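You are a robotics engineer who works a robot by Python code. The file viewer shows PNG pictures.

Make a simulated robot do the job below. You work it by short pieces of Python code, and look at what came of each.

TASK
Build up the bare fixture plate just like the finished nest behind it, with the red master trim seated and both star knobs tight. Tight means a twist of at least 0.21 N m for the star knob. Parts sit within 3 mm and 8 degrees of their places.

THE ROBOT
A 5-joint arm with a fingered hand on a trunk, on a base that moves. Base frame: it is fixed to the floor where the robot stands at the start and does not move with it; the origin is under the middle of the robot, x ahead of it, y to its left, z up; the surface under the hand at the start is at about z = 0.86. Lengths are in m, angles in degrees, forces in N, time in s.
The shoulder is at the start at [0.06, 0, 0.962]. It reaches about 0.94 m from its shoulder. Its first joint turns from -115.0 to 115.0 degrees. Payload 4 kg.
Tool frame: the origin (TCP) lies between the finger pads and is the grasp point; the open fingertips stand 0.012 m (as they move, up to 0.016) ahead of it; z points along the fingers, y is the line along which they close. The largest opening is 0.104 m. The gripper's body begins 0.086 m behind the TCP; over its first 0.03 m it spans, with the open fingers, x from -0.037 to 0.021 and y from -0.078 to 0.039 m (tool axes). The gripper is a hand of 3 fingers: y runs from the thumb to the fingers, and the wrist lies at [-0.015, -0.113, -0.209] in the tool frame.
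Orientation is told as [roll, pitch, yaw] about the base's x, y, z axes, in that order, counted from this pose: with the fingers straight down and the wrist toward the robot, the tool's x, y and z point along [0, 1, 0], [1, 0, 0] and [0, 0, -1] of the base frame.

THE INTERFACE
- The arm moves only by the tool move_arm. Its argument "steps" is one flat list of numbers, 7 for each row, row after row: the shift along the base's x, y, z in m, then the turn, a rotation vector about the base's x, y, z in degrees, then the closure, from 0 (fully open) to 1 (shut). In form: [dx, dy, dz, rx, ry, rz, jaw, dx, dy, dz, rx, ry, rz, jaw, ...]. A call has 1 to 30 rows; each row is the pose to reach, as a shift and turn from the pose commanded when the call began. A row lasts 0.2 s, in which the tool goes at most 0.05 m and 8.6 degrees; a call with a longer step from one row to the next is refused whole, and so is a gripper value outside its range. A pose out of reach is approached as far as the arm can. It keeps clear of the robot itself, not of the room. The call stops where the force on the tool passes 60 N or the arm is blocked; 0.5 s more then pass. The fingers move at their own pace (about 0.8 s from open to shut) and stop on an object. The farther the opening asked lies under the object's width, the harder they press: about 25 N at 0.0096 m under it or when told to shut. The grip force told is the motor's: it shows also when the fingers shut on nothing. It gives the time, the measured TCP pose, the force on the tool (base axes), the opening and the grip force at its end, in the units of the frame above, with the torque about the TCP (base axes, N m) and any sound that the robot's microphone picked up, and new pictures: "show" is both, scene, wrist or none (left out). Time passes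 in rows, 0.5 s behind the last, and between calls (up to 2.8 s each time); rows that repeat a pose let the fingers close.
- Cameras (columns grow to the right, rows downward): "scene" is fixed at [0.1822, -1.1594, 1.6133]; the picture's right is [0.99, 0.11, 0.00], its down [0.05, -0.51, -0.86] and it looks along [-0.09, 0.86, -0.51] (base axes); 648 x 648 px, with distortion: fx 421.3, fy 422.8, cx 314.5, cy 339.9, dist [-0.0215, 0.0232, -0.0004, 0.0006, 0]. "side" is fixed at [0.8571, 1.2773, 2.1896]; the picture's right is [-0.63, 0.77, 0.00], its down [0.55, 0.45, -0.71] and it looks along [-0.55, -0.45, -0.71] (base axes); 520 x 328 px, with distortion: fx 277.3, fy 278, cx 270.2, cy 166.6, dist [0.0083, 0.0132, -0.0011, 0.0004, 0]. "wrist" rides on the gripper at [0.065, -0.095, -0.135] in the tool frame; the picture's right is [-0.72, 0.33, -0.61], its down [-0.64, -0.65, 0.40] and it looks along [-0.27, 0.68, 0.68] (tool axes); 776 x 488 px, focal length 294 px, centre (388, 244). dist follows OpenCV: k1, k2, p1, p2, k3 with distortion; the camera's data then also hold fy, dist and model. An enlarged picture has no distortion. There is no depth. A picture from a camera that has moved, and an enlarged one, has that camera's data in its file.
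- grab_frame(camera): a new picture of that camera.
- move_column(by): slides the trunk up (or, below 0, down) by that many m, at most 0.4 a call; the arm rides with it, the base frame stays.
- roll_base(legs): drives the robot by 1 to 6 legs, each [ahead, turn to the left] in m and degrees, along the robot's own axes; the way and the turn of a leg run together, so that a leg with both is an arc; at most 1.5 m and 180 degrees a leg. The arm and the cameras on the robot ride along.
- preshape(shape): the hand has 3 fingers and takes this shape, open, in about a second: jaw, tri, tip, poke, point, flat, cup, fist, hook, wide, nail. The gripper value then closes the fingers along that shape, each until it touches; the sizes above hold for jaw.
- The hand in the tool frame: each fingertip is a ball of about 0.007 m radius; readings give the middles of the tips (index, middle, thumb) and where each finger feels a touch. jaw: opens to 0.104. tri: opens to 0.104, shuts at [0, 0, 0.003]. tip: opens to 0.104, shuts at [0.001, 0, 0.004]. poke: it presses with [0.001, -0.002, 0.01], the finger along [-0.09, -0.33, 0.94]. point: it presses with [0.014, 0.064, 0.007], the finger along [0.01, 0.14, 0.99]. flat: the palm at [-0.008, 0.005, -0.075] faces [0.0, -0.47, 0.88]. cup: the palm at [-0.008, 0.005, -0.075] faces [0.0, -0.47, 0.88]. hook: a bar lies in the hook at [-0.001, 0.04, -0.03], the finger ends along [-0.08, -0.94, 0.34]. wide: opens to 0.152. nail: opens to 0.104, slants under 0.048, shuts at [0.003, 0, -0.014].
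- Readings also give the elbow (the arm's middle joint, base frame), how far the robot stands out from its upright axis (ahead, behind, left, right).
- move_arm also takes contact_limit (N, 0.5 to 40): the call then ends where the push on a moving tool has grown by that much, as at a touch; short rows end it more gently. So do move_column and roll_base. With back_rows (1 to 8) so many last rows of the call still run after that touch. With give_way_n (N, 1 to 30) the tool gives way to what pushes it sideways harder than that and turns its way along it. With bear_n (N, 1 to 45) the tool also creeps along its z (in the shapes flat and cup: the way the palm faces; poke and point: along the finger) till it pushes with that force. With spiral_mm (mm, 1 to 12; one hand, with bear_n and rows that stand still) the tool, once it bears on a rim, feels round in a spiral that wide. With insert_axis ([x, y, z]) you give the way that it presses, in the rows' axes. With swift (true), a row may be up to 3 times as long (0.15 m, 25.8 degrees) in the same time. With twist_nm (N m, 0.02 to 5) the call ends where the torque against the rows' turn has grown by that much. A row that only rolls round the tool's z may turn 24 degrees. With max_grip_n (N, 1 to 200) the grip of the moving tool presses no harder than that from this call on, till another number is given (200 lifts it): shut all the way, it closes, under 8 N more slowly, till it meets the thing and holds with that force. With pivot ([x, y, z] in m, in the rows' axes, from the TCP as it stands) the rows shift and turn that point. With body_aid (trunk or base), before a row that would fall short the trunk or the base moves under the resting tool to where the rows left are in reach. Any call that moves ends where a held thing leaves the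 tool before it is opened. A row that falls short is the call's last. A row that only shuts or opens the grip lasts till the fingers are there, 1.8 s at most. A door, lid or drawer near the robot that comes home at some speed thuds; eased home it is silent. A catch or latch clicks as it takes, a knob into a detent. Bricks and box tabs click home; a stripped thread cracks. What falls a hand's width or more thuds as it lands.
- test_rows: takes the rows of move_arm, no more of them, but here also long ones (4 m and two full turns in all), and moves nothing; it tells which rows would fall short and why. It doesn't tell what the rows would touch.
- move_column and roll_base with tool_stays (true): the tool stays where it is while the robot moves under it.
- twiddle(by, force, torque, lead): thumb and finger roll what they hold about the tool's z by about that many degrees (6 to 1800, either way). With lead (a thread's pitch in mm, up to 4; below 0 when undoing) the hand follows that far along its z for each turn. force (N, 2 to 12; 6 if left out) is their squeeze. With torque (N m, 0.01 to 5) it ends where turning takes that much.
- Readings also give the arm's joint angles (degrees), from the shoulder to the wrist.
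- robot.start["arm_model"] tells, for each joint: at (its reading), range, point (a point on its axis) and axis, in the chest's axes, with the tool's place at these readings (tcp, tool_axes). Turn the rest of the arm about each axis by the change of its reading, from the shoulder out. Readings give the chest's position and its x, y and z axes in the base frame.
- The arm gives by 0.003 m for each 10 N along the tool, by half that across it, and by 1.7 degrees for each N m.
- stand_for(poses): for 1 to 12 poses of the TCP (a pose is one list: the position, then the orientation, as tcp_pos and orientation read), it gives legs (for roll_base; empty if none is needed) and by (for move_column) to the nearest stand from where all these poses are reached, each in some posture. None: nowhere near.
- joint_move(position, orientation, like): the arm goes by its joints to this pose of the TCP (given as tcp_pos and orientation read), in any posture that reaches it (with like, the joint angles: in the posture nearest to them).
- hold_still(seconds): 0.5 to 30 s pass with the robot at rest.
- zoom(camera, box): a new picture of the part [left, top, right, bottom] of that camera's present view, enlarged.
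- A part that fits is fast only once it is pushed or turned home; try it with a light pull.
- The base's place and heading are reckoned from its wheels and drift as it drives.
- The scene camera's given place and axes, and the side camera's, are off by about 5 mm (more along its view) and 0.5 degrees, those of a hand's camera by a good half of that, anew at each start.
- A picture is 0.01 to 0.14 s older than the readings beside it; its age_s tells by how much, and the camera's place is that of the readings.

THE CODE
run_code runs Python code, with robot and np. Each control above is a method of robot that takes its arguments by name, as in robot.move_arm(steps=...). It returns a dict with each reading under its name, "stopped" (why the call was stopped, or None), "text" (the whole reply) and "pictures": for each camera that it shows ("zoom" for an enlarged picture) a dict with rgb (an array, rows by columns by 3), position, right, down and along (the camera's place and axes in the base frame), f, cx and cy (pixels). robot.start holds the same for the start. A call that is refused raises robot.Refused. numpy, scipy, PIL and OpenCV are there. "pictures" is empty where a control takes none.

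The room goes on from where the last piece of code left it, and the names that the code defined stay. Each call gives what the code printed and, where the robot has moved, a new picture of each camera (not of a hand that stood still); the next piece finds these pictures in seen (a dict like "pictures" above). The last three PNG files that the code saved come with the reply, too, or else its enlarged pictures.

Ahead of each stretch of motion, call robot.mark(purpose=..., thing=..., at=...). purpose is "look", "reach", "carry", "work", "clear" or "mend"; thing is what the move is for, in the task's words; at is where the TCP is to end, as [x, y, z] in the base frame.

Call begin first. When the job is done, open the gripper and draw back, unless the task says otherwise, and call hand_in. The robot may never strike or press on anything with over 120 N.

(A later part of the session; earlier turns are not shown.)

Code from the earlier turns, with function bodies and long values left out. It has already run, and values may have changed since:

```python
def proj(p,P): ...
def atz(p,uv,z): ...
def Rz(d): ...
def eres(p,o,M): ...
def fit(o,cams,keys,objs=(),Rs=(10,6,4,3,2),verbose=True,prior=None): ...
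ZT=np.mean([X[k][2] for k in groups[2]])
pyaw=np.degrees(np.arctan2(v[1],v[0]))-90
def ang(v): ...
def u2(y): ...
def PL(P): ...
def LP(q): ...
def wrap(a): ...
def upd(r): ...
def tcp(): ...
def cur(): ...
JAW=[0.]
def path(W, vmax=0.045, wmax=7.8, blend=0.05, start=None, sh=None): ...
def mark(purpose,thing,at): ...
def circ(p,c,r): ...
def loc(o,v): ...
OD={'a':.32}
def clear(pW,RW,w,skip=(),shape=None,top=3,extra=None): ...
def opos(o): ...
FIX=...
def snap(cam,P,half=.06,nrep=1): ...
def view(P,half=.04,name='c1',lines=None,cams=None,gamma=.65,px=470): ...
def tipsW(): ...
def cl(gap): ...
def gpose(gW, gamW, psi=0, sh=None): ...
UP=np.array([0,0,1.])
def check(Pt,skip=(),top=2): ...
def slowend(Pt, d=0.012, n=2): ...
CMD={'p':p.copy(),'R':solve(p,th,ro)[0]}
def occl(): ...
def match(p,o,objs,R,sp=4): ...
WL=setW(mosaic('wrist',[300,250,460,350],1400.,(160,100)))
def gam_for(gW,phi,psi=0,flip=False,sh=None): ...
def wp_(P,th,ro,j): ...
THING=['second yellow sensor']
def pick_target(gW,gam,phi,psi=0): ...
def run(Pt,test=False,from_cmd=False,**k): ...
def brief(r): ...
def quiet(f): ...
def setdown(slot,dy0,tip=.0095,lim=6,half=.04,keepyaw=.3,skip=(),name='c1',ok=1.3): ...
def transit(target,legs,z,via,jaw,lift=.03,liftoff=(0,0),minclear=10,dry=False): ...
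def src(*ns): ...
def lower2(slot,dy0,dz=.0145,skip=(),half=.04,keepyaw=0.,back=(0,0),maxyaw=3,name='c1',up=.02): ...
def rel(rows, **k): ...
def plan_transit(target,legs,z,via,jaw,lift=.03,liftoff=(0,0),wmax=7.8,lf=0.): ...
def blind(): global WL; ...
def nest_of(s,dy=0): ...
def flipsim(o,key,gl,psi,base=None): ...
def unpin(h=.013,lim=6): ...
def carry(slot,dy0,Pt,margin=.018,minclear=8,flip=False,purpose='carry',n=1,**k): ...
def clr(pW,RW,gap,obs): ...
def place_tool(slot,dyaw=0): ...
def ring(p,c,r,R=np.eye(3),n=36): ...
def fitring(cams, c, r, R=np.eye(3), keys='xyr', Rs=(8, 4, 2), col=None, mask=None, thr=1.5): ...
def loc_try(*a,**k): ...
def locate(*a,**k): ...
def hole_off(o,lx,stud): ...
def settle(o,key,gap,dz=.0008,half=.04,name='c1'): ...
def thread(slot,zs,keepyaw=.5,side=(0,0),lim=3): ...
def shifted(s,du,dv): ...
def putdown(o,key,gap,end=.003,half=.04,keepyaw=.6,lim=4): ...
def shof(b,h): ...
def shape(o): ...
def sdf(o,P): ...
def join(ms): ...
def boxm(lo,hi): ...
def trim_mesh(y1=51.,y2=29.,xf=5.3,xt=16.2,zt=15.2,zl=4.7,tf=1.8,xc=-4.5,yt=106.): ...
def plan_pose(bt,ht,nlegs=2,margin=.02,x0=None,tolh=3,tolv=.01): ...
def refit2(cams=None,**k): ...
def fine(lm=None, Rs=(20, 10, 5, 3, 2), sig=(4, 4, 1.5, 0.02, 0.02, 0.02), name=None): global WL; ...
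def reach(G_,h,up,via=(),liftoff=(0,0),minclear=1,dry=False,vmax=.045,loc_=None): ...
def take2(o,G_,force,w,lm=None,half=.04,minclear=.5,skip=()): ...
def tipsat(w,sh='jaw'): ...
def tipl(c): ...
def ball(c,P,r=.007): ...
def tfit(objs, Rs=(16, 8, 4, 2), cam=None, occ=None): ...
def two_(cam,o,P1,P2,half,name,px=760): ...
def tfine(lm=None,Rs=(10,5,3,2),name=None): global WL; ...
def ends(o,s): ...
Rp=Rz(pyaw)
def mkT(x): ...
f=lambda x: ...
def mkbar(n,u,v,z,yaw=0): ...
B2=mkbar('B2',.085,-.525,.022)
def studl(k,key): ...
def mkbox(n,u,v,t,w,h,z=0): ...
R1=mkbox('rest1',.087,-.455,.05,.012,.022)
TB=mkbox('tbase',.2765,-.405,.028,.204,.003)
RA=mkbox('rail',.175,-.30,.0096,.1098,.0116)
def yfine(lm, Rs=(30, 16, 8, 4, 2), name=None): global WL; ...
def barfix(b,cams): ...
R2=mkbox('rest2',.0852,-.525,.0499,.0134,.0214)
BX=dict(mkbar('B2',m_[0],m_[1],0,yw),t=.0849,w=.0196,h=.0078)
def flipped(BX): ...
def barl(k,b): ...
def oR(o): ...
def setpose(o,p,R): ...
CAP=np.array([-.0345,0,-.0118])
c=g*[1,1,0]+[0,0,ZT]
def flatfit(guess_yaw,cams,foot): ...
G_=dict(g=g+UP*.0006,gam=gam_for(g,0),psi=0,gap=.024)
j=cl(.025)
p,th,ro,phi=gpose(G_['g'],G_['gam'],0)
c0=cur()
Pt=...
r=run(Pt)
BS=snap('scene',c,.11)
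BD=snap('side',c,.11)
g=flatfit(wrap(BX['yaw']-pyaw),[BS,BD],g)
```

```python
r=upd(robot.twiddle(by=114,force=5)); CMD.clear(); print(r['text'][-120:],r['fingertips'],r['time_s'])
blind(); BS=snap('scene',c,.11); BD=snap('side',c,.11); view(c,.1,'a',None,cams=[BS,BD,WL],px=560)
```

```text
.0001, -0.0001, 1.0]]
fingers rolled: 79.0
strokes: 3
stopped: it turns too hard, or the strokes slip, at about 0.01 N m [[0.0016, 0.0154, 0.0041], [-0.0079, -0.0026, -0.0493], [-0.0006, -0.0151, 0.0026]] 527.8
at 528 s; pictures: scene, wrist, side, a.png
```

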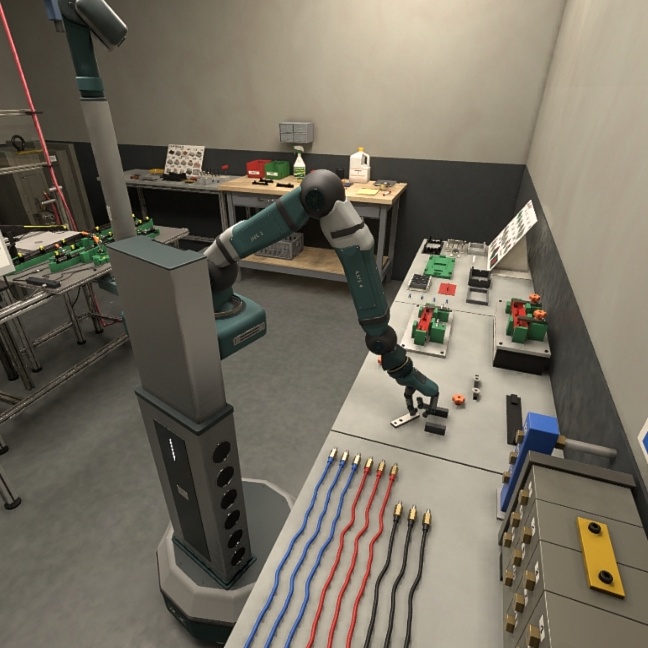

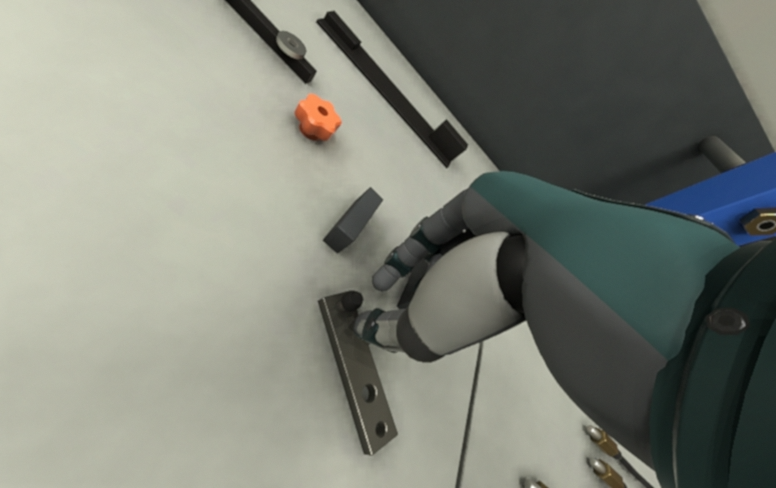

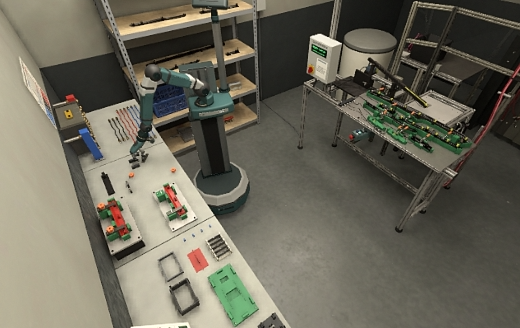

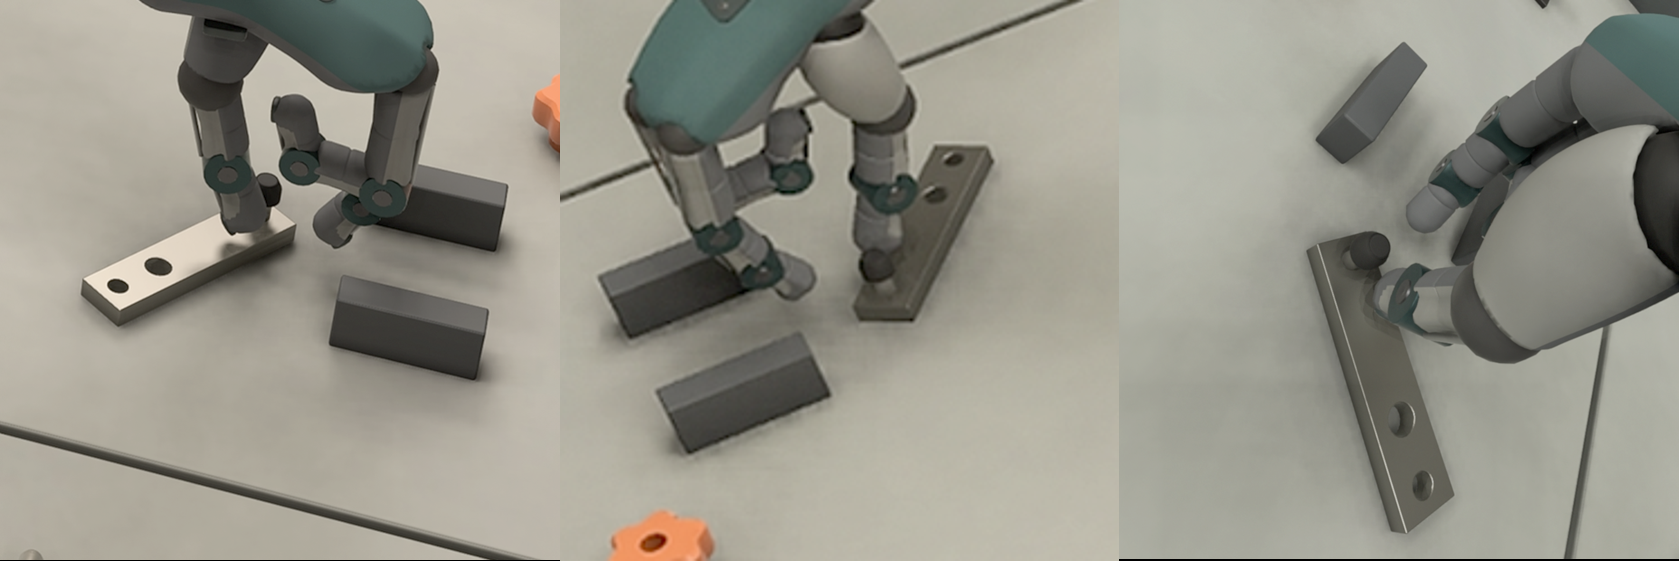

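```python
g=flatfit(-128,[BS,BD],LP([.028,-.482,.0196])); tfine([B2,R1,R2]); print(((tipsW()-g)@Rp*1e3).round(1)[[0,2]])
hb=wrap(BX['yaw']-pyaw); F0=PL(g)[:2]
def down_pose(q,phi=0,psi=0):
    gW=LP(q); ga=gam_for(gW,phi,psi); p,th,ro,ph=gpose(gW,ga,psi); return p,th,ro
c0=cur(); JAW[0]=cl(.016)
a0=hb+24; S=np.r_[F0+.064*u2(a0)[:2],0]; print(S)
p1,th,ro=down_pose(S+[0,0,.0125])
W=[wp_(c0[:3]+UP*.022,*c0[3:],JAW[0]),wp_(p1+UP*.022,th,ro,.98),wp_(p1+UP*.004,th,ro,.98)]
Pt=slowend(path(W,vmax=.025,blend=.012)); check(Pt); print(len(Pt))
view(c,.1,'a',lambda k:barl(k,B2)+[proj(k,[LP([*(F0+.064*u2(a)[:2]),.011]) for a in np.linspace(a0,-251,20)])],cams=[BS,BD,WL],px=560)
```

```text
bar heading -126.9 score 145 cap [ 0.0284 -0.4809  0.0196]
tfit [-0.1  1.2 -0.3] n 360 med 0.38
[[ 24.5 -10.2   0.3]
 [ -5.8 -13.9   1.8]]
[ 0.014  -0.5433  0.    ]
clear: foot/6 bar2/21 B2/22 B2/13 B2/8 B2/6
6
at 528 s; pictures: a.png
```

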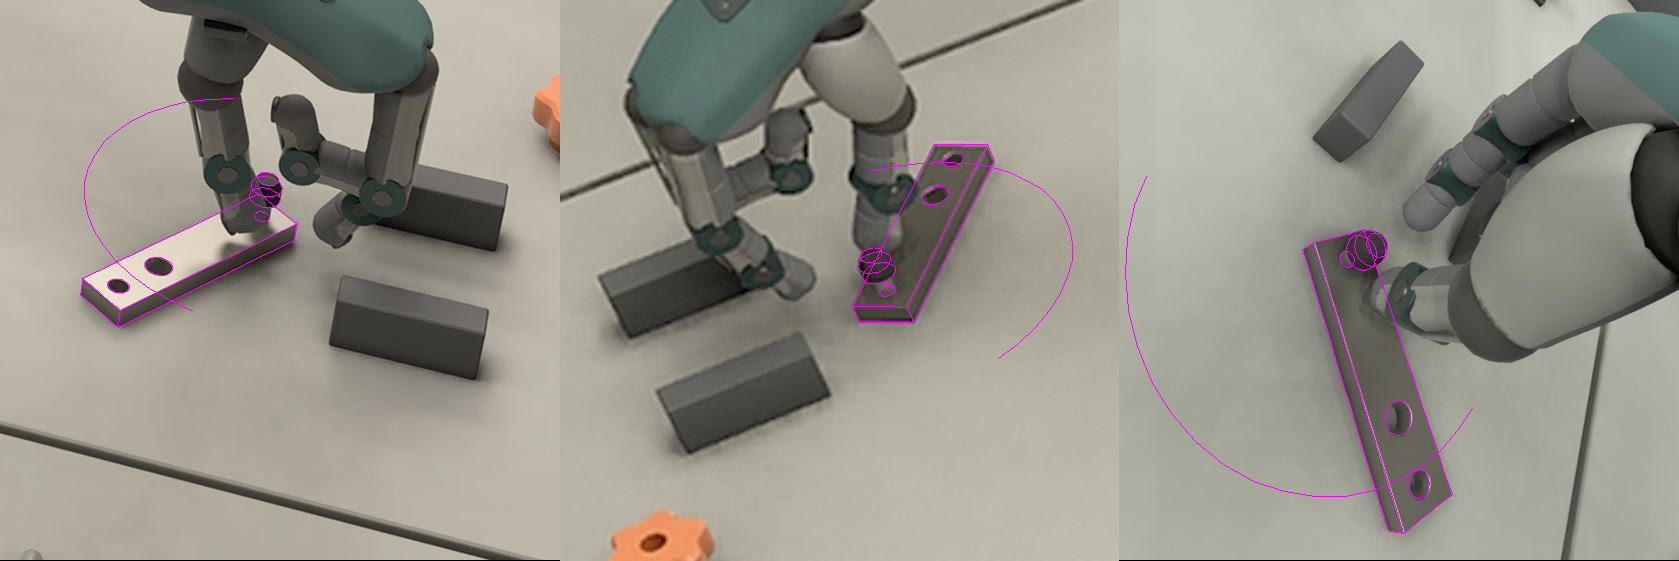

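```python
mark('mend',THING[0],p1); r=run(Pt); assert not r['stopped']
tfine([B2,R1,R2]); print([PL(t) for t in tipsW()])
r=rel([(0,0,-z*1e-3) for z in np.arange(1.2,10.9,1.2)],contact_limit=2); print(r['text'][:420])
tfine([B2,R1,R2]); print([PL(t) for t in tipsW()])
view(tipsW()[0],.035,'a',lambda k:[circ(k,t,.007) for t in tipsW()[[0,2]]]+barl(k,B2),px=560)
```

```text
t 529.5 F [0.2, 0.7, -0.7] w 0.0069 g 8.1 j [76, 47, 117, -22, 0] 
tfit [-0.4  0.7  0.8] n 519 med 0.8
[array([ 0.0213, -0.5423,  0.0177]), array([ 0.0099, -0.5511,  0.0688]), array([ 0.0074, -0.542 ,  0.0186])]
t 532.0 F [-1.0, 0.1, 1.5] w 0.005 g 7.3 j [76, 49, 117, -22, 0] STOP stopped in row 9: the force on the tool changed by as much as was aske
time_s: 532.0
tcp_pos: [0.3048, -0.3495, 0.8705]
orientation: [-0.2, 0.0, -22.5]
wrist_force: [-1.0, 0.1, 1.5]
ft_torque: [0.0, 0.03, -0.02]
gripper_width: 0.005
grasp_force: 7.3
shape: tip
fingertips: [[0.0022, 0.0045, 0.0024], [-0.0088, -0.0012, -0.0594], [0.0015, -0.0061, 0.0018]]
joint angles: [75.7, 48.6, 0.0, 116.9, 0.0, -22.5, -0.3]
elbow: [0.0747, -0.2681, 1.4113]
joints allow a turn about the tool's z of: [0
tfit [-1.3 -0.6  1. ] n 521 med 0.45
[array([ 0.0187, -0.5406,  0.0089]), array([ 0.0126, -0.5512,  0.0708]), array([ 0.0081, -0.5409,  0.0095])]
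at 532 s; pictures: scene, wrist, side, a.png
```

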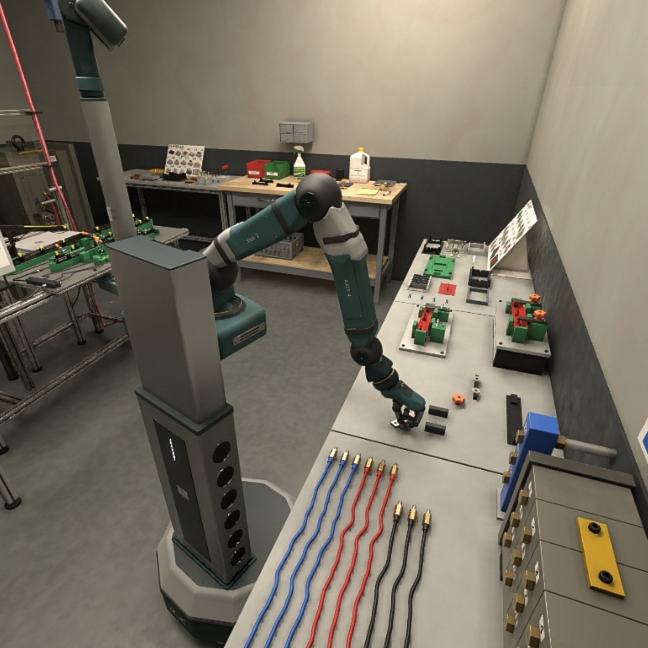

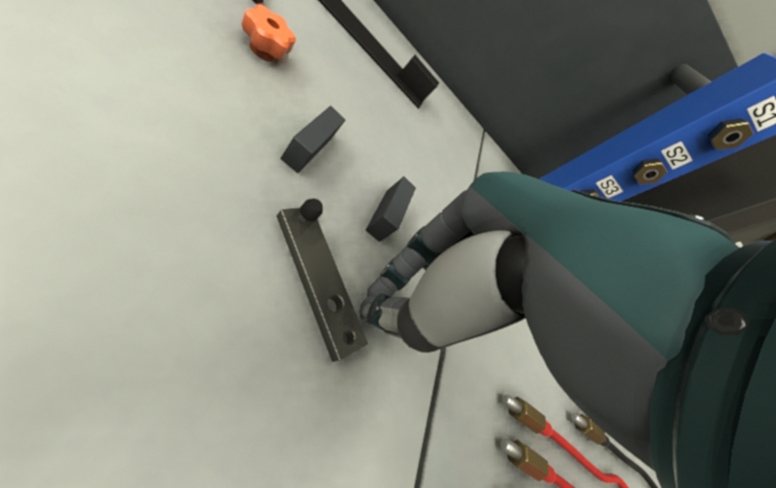

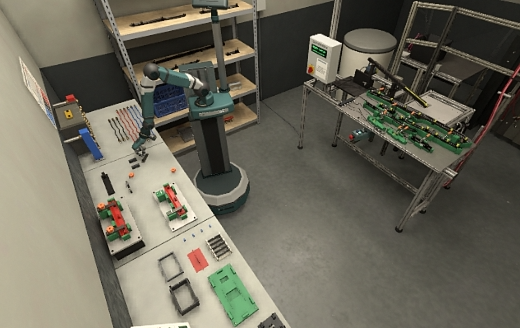

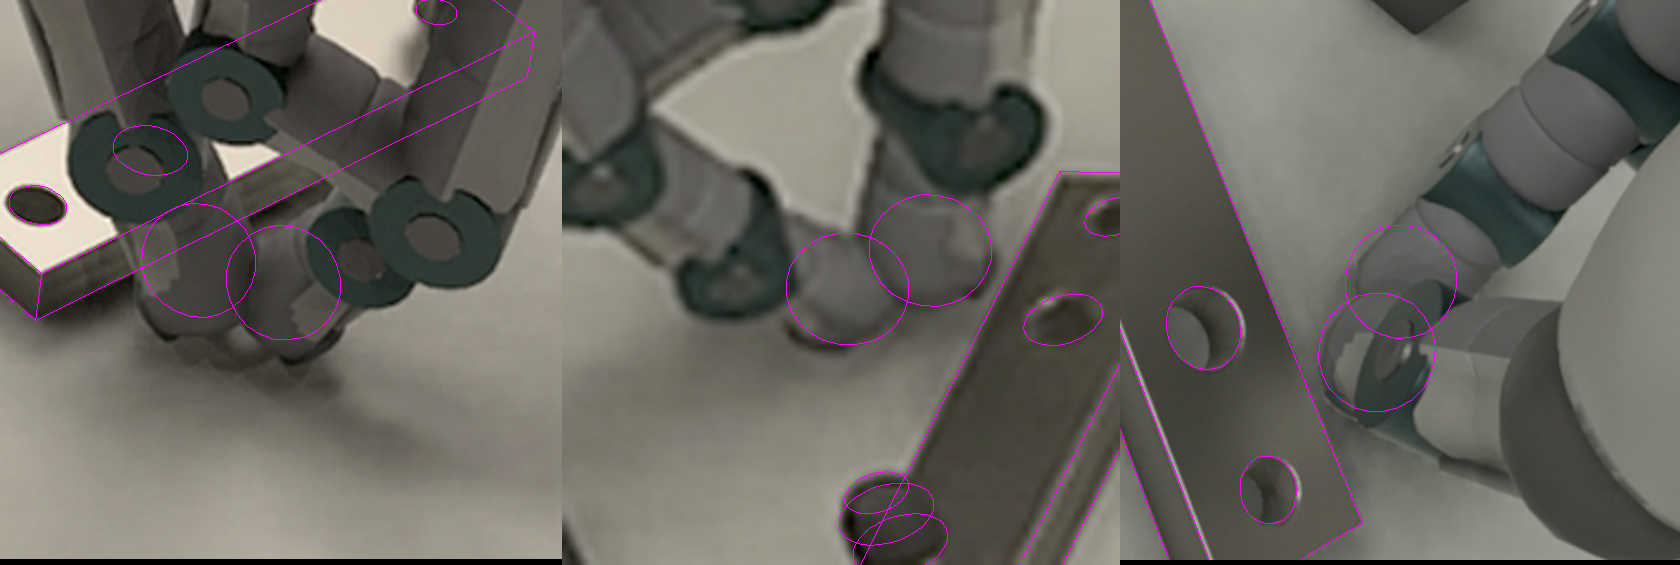

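```python
zT=tcp()[0][2]+.0026
def arc(F0,r0,a1,a2,step=.012):
    n=max(int(np.ceil(abs(np.radians(a2-a1))*r0/step)),2); s=np.linspace(0,1,n+2)[1:]; s=np.interp(s,[0,1/(n+1),n/(n+1),1],[0,.5/n,1-.5/n,1]); out=[]
    for a in a1+(a2-a1)*s:
        p,th,ro=down_pose(np.r_[F0+r0*u2(a)[:2],.011]); p[2]=zT; out.append(wp_(p,th,ro,JAW[0]))
    return np.array(out)
Pt=arc(F0,.064,a0,-205); print(len(Pt)); check(Pt,('B2','foot'))
mark('mend',THING[0],Pt[-1][:3]); r=run(Pt); print(r['fingertips'])
blind(); c=LP([0,-.47,0]); BS=snap('scene',c,.11); BD=snap('side',c,.11); view(c,.1,'a',None,cams=[BS,BD,WL],px=560)
```

```text
11
clear: table/3 table/3 table/3 table/3 table/3 table/3 table/3 table/3 table/3 table/3 table/3
t 532.8 F [0.6, 0.5, 0.5] w 0.005 g 7.5 j [76, 48, 118, -23, 0] STOP stopped in row 3: the held thing left the tool; the commanded pose is 
[[0.0022, 0.0045, 0.0024], [-0.0088, -0.0012, -0.0594], [0.0015, -0.0061, 0.0018]]
at 533 s; pictures: scene, wrist, side, a.png
```

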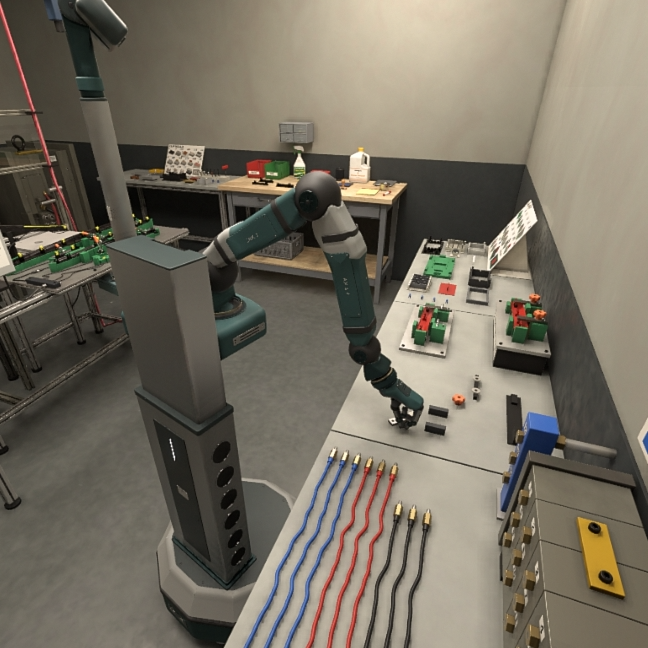

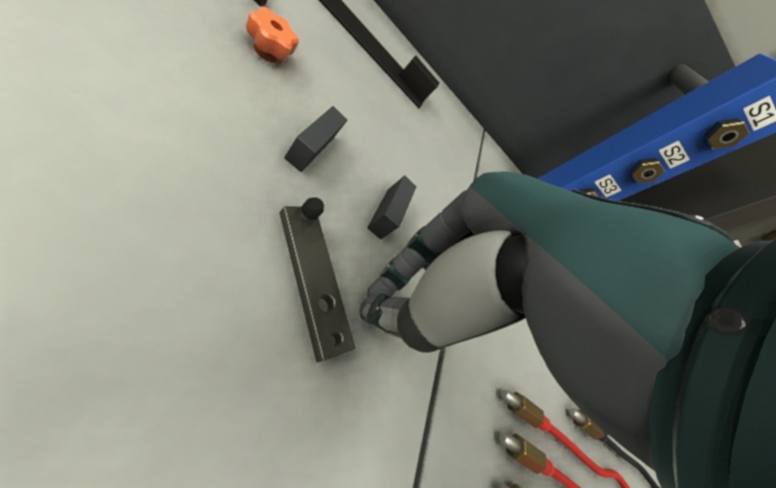

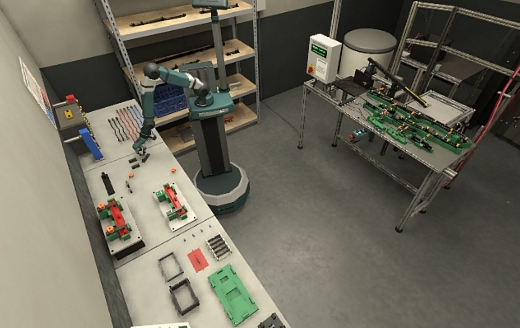

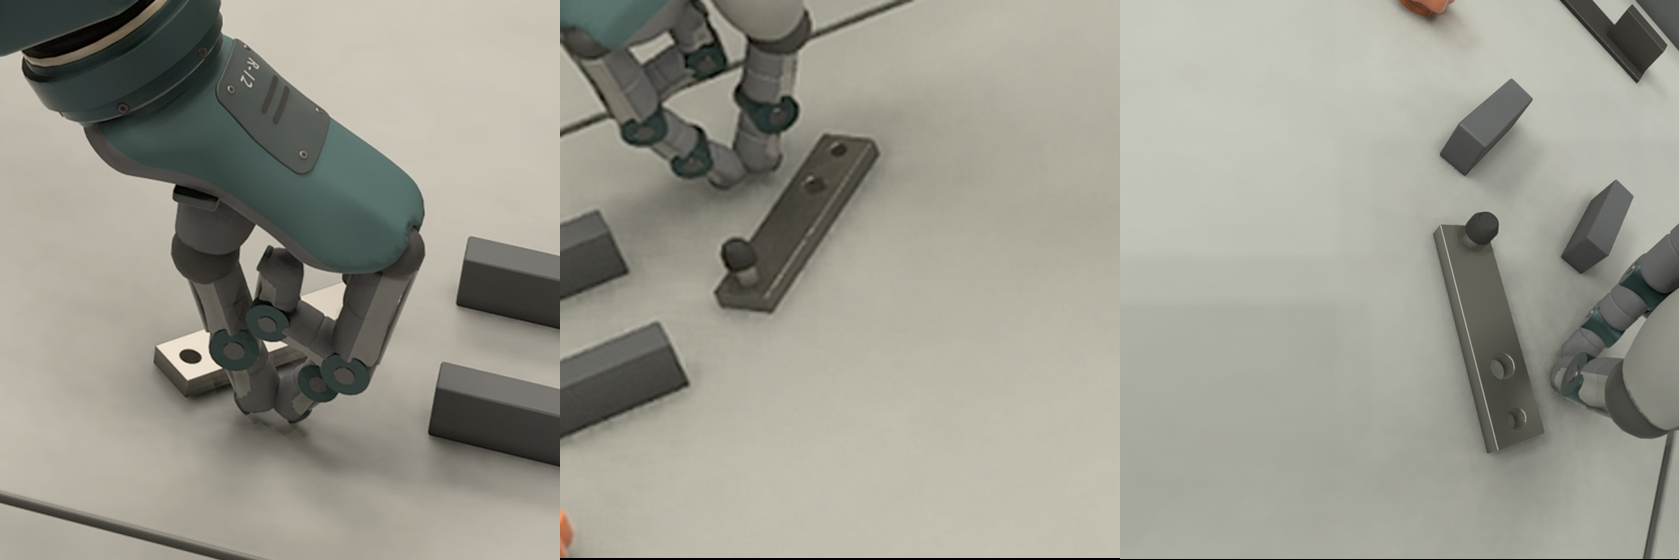

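```python
a1=ang(np.r_[PL(tipsW()[[0,2]].mean(0))[:2]-F0,0]); print(a1,tcp()[0][2]-zT)
JAW[0]=cl(.0045); Pt=arc(F0,.064,a1,-205); Pt=np.r_[[wp_([*cur()[:2],zT],*cur()[3:],JAW[0])],Pt]; print(len(Pt))
r=run(Pt); print(r['fingertips'])
blind(); BS=snap('scene',c,.11); BD=snap('side',c,.11); view(c,.1,'a',None,cams=[BS,BD,WL],px=560)
```

```text
-109.00003582085763 -0.0006000000000000449
11
t 535.6 F [-0.5, -0.2, 0.4] w 0.0027 g 0.0 j [65, 46, 124, -27, 0] 
[[0.0009, 0.0087, 0.0039], [-0.0085, -0.0038, -0.0473], [-0.0011, -0.0096, 0.003]]
at 536 s; pictures: scene, wrist, side, a.png
```

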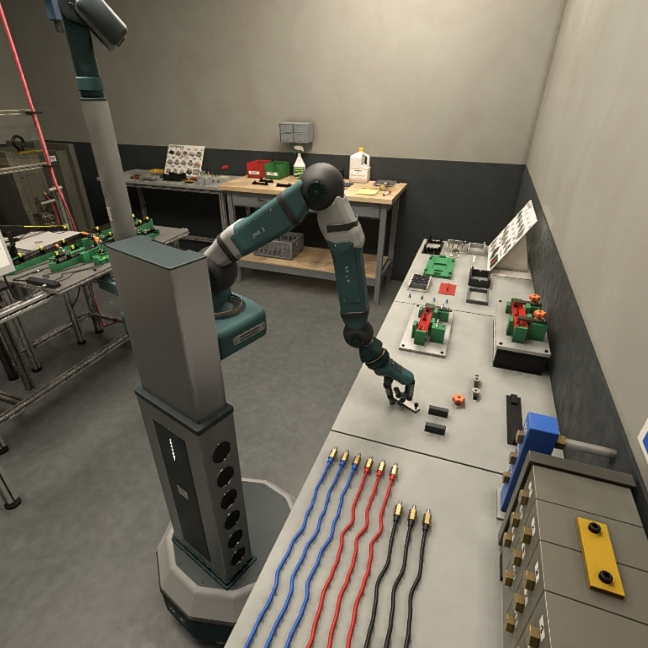

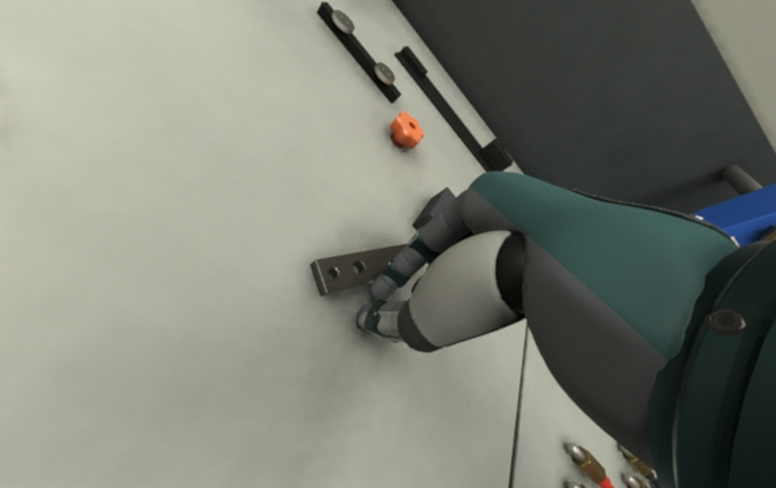

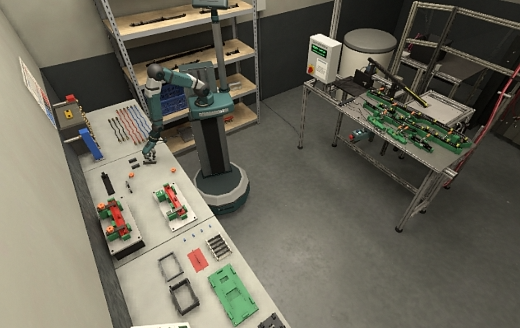

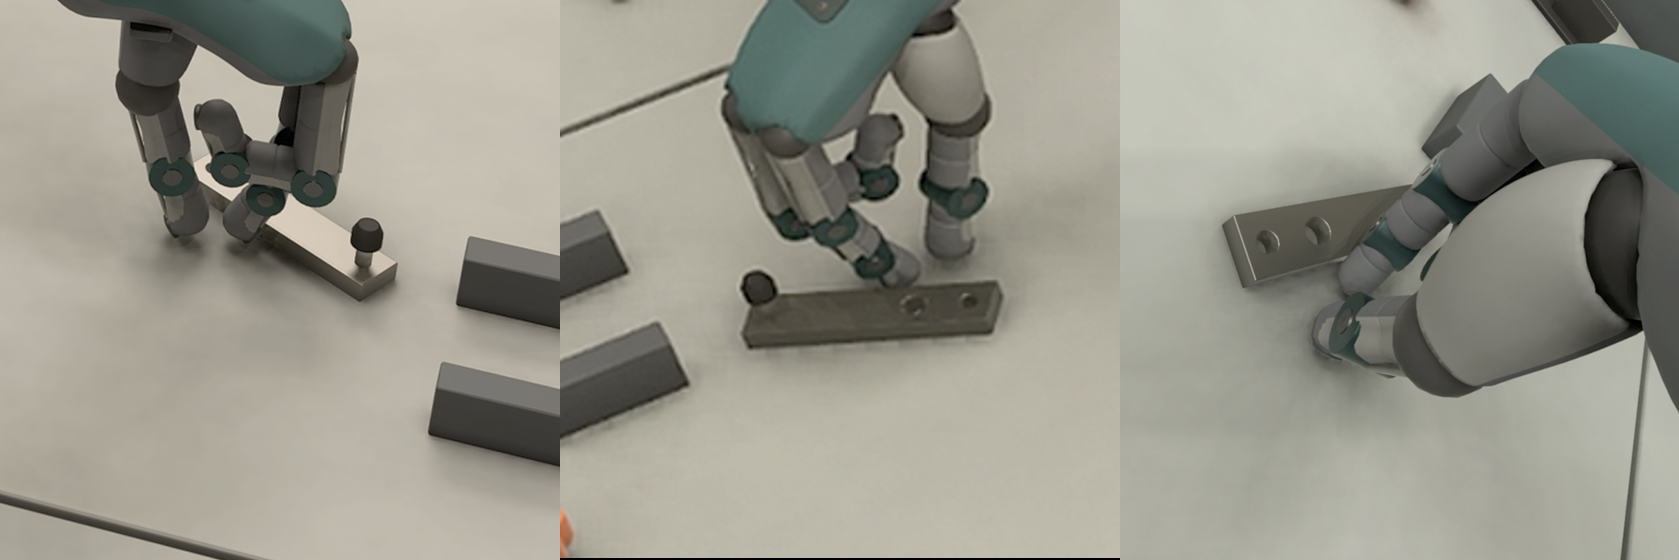

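```python
g=flatfit(143,[BS,BD],LP([.025,-.478,.0196])); tfine([B2,R1,RA,TB]); print(((tipsW()-opos(B2))@oR(B2)*1e3).round(1)[[0,2]],[PL(t) for t in tipsW()])
view(c,.08,'a',lambda k:[circ(k,t,.007) for t in tipsW()[[0,2]]]+barl(k,B2),cams=[BS,BD,WL],px=560)
```

```text
bar heading 151.6 score 58 cap [ 0.026  -0.474   0.0196]
tfit [ 1.  -0.3  0.6] n 280 med 0.67
[[ 16.   -2.1  -3.1]
 [ 29.5 -14.6  -4. ]] [array([-0.0194, -0.4518,  0.0109]), array([-0.0306, -0.4629,  0.0621]), array([-0.0373, -0.4563,  0.0118])]
at 536 s; pictures: a.png
```

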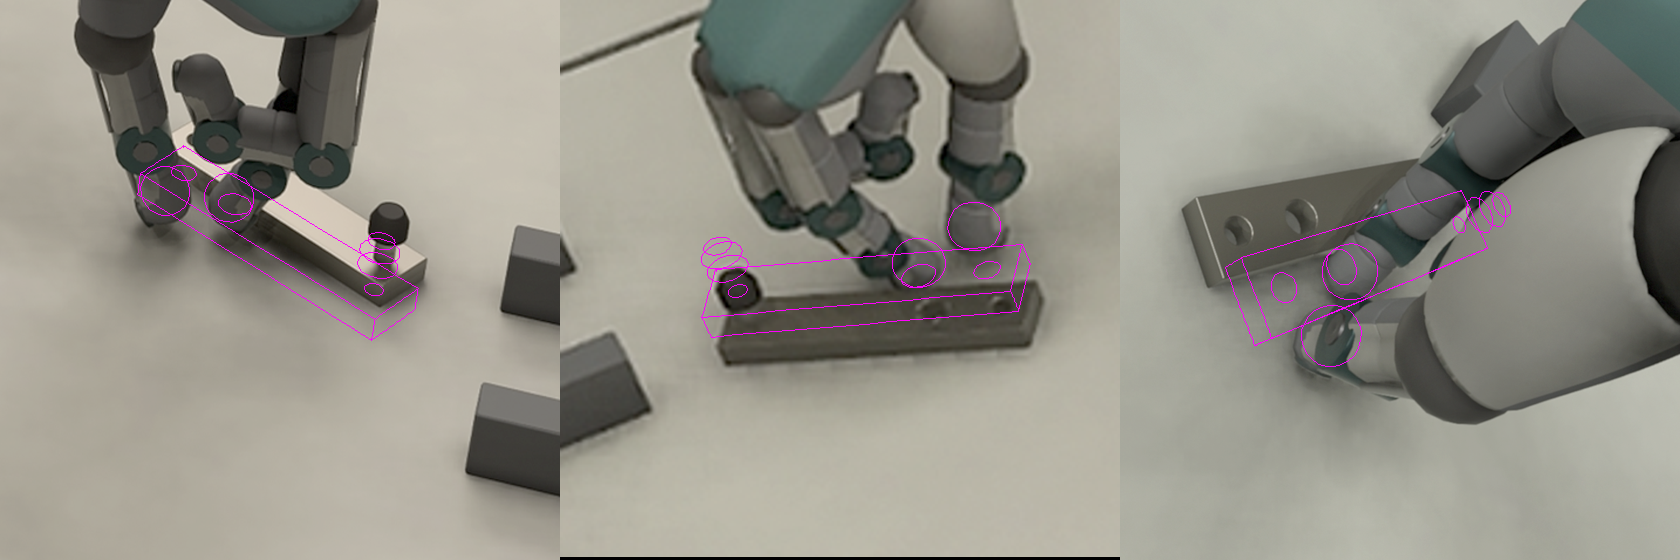

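```python
def vpix(cam,P,half,px,xy):
    h=half*cam['f']/((np.array(P)-cam['position'])@cam['along']); return proj(cam,P)[0]+(np.array(xy,float)-px/2)*2*h/px
f_=atz(BS,vpix(BS,c,.08,560,(389,210)),ZT+.0254); print(PL(f_))
g=flatfit(148,[BS,BD],f_); tfine([B2,R1,RA,TB]); print(((tipsW()-opos(B2))@oR(B2)*1e3).round(1)[[0,2]],[PL(t) for t in tipsW()])
view(c,.08,'a',lambda k:[circ(k,t,.007) for t in tipsW()[[0,2]]]+barl(k,B2),cams=[BS,BD,WL],px=560)
```

```text
[ 0.0262 -0.4599  0.0254]
bar heading 149.4 score 124 cap [ 0.0263 -0.4595  0.0196]
tfit [-0.6 -0.1  0.2] n 382 med 0.77
[[  9.2 -17.   -3.3]
 [ 22.3 -29.9  -4.1]] [array([-0.02  , -0.4519,  0.0111]), array([-0.0311, -0.463 ,  0.0622]), array([-0.0378, -0.4564,  0.0119])]
at 536 s; pictures: a.png
```

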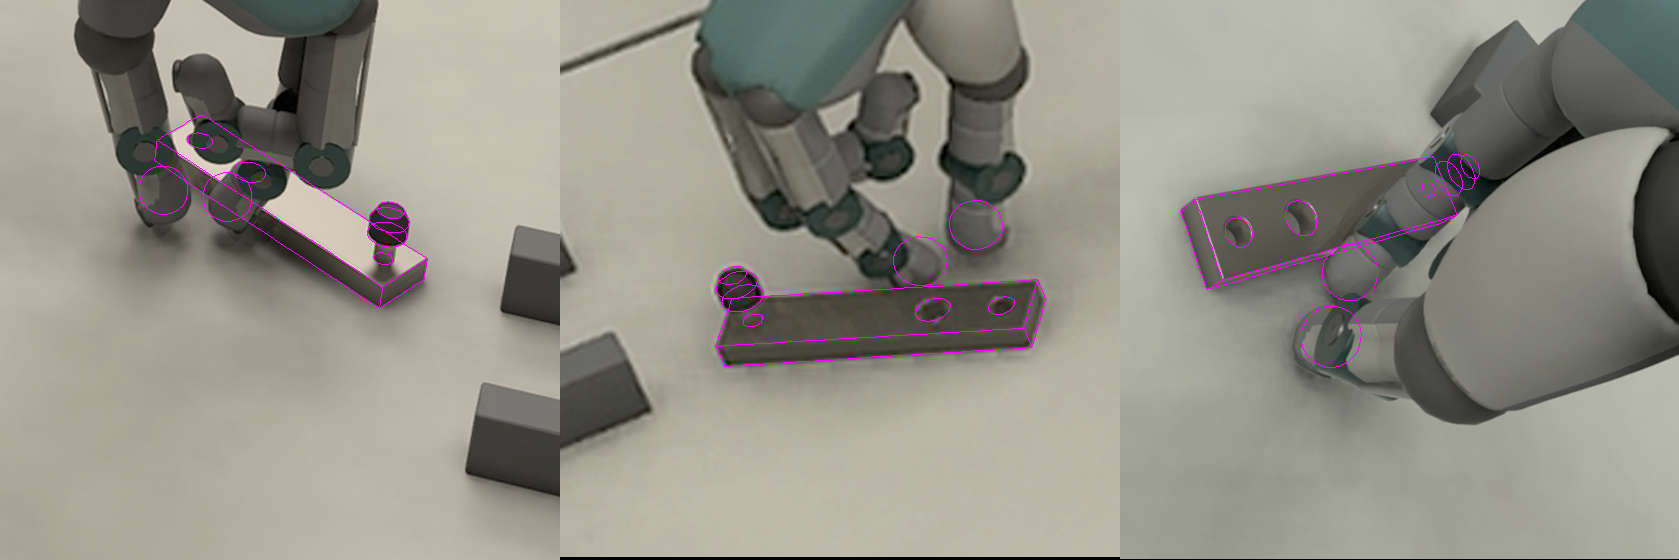

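```python
dv=u2(55)[:2]; mark('mend',THING[0],tcp()[0]+Rz(pyaw-OD['a'])@[*(dv*.03),0])
r=rel([(*(dv*s),0) for s in(.004,.011,.018,.025,.029)])
blind(); c=LP([0.01,-.42,0]); BS=snap('scene',c,.11); BD=snap('side',c,.11)
def flatsearch(cen,yaws,cams,rad=.012):
    best=None
    for y in yaws:
        for d in(-rad,0,rad):
            p=cen+d*u2(pyaw+y+90); b=dict(BX,x=p[0],y=p[1],yaw=pyaw+y,R=None); fit(b,cams,['x','y','yaw'],[R1,R2],Rs=(20,12,6,4,2),verbose=False)
            M=[(k,match(k,b,[R1,R2],2)) for k in cams]; sc=sum((abs(eres(k,b,m))<.8).sum() for k,m in M if m is not None)
            if best is None or sc>best[0]: best=(sc,b)
    BX.update(best[1]); B2.update(flipped(BX)); g=loc(B2,CAP); FIX['foot'].update(x=g[0],y=g[1]); print('bar heading',round(wrap(BX['yaw']-pyaw),1),'score',best[0],'cap',PL(g)); return g
g=flatsearch(opos(BX)+Rp@[*(dv*.024),0],(144,136,128,120),[BS,BD],.004)
view(c,.08,'a',lambda k:[circ(k,t,.007) for t in tipsW()[[0,2]]]+barl(k,B2),cams=[BS,BD,WL],px=560)
```

```text
t 536.9 F [-0.6, 0.1, -0.7] w 0.0027 g 0.1 j [63, 47, 120, -24, 0] 
bar heading 130.5 score 141 cap [ 0.0364 -0.4467  0.0196]
at 537 s; pictures: scene, wrist, side, a.png
```

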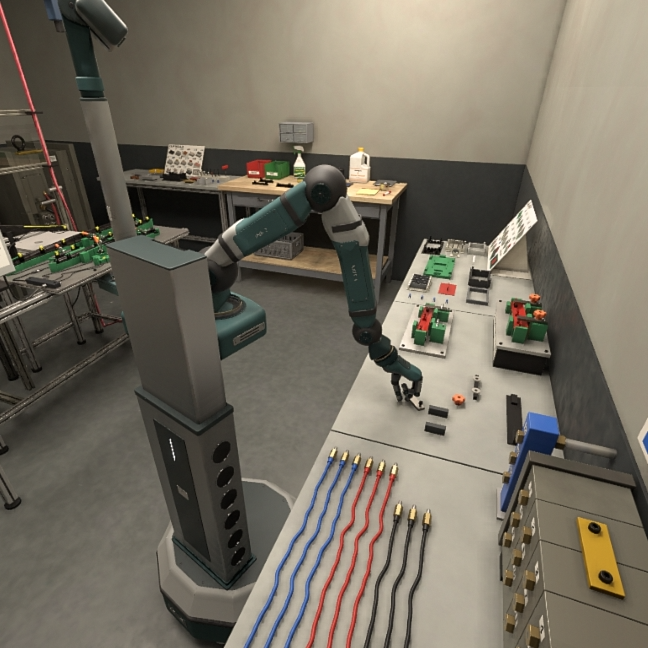

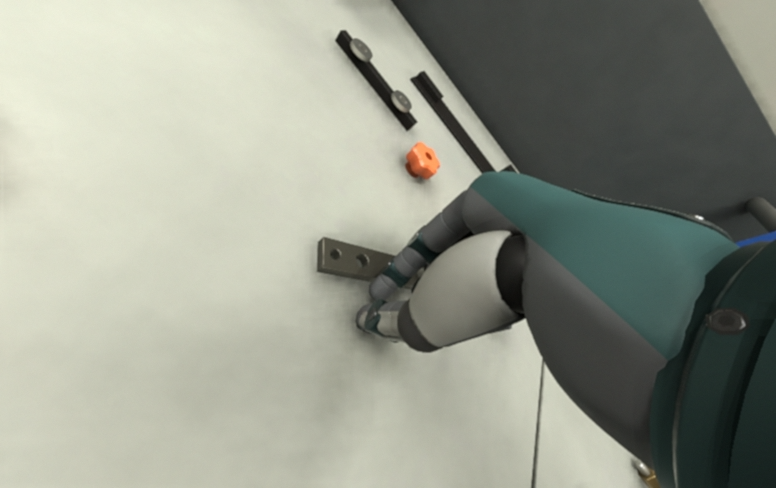

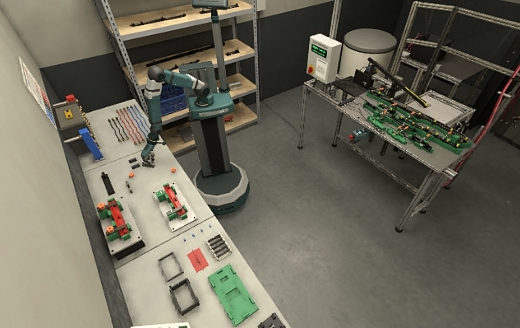

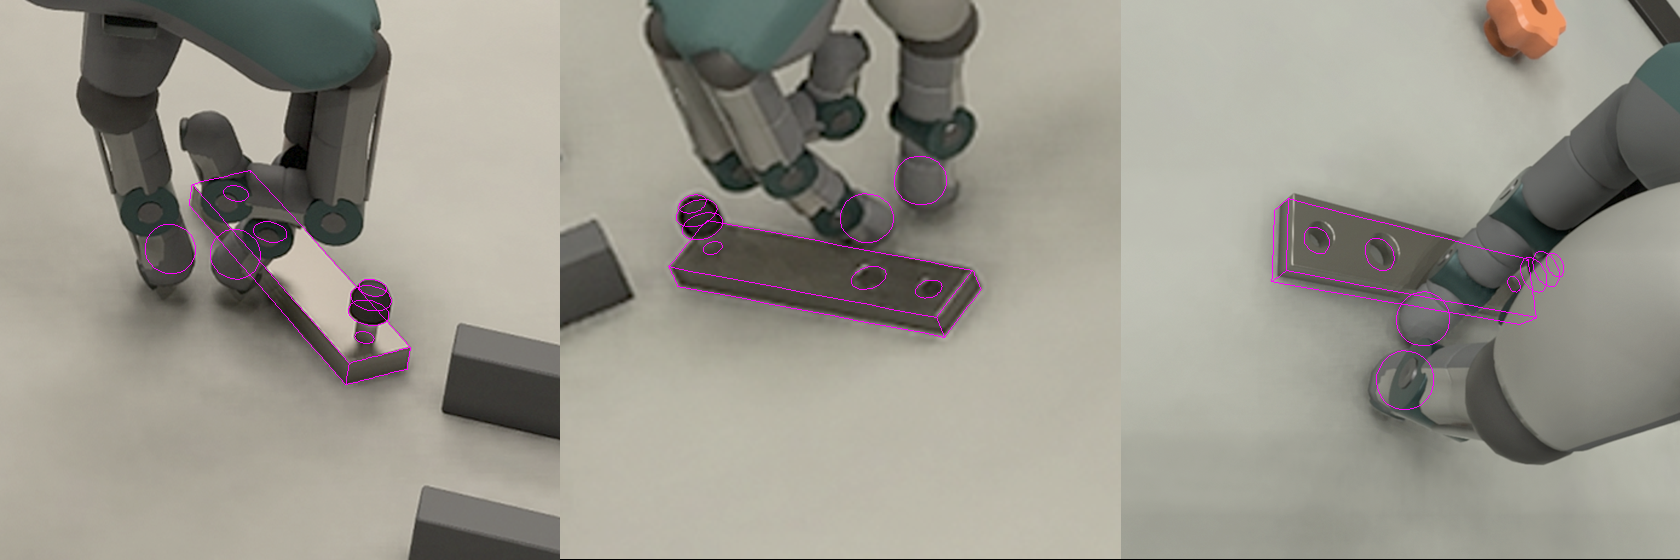

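```python
tfine([B2,R1,RA,TB])
PX=-.028; gW=loc(B2,[PX,0,-.0015]); G_=dict(g=gW,gam=BX['yaw']-90,psi=0,gap=.031)
p,th,ro,phi=gpose(gW,G_['gam'],0); print('lean',phi); c0=cur(); j=cl(G_['gap'])
W=[wp_(c0[:3]+UP*.025+Rz(pyaw-OD['a'])@[-.003,-.003,0],*c0[3:],JAW[0]),wp_(p+UP*.036,c0[3]+(th-c0[3])*.9,c0[4]+(ro-c0[4])*.9,j),wp_(p+UP*.012,th,ro,j)]
Pt=slowend(path(W,vmax=.025,blend=.015)); m,b=check(Pt); print(len(Pt)); assert m>1.5 and not b
print(clear(*pick_target(gW,G_['gam'],phi,0),.031,skip=('B2',),top=4))
mark('mend',THING[0],p); r=run(Pt); assert not r['stopped']
tfine([B2,R1,RA,TB],Rs=(16,8,4,2)); print(((tipsW()-opos(B2))@oR(B2)*1e3).round(1)[[0,2]])
view(gW,.045,'a',lambda k:[circ(k,t,.007) for t in tipsW()[[0,2]]]+barl(k,B2),px=560)
```

```text
tfit [-1.4 -0.1 -1.1] n 246 med 0.53
lean -25.037165029571504
clear: B2/13 B2/24 foot/20 foot/14 foot/14 foot/17 foot/11 foot/10 B2/10
9
[(1.3, 'table', 0), (10.6, 'foot', 41), (17.7, 'bar1', 0), (62.4, 'K2', 6)]
t 539.2 F [0.0, -0.6, -0.6] w 0.0279 g 0.1 j [62, 49, 116, -28, -38] 
tfit [ 0.6 -0.3 -1.5] n 294 med 0.78
[[-28.1  23.1 -11.8]
 [-28.1 -21.9 -13.2]]
at 539 s; pictures: scene, wrist, side, a.png
```

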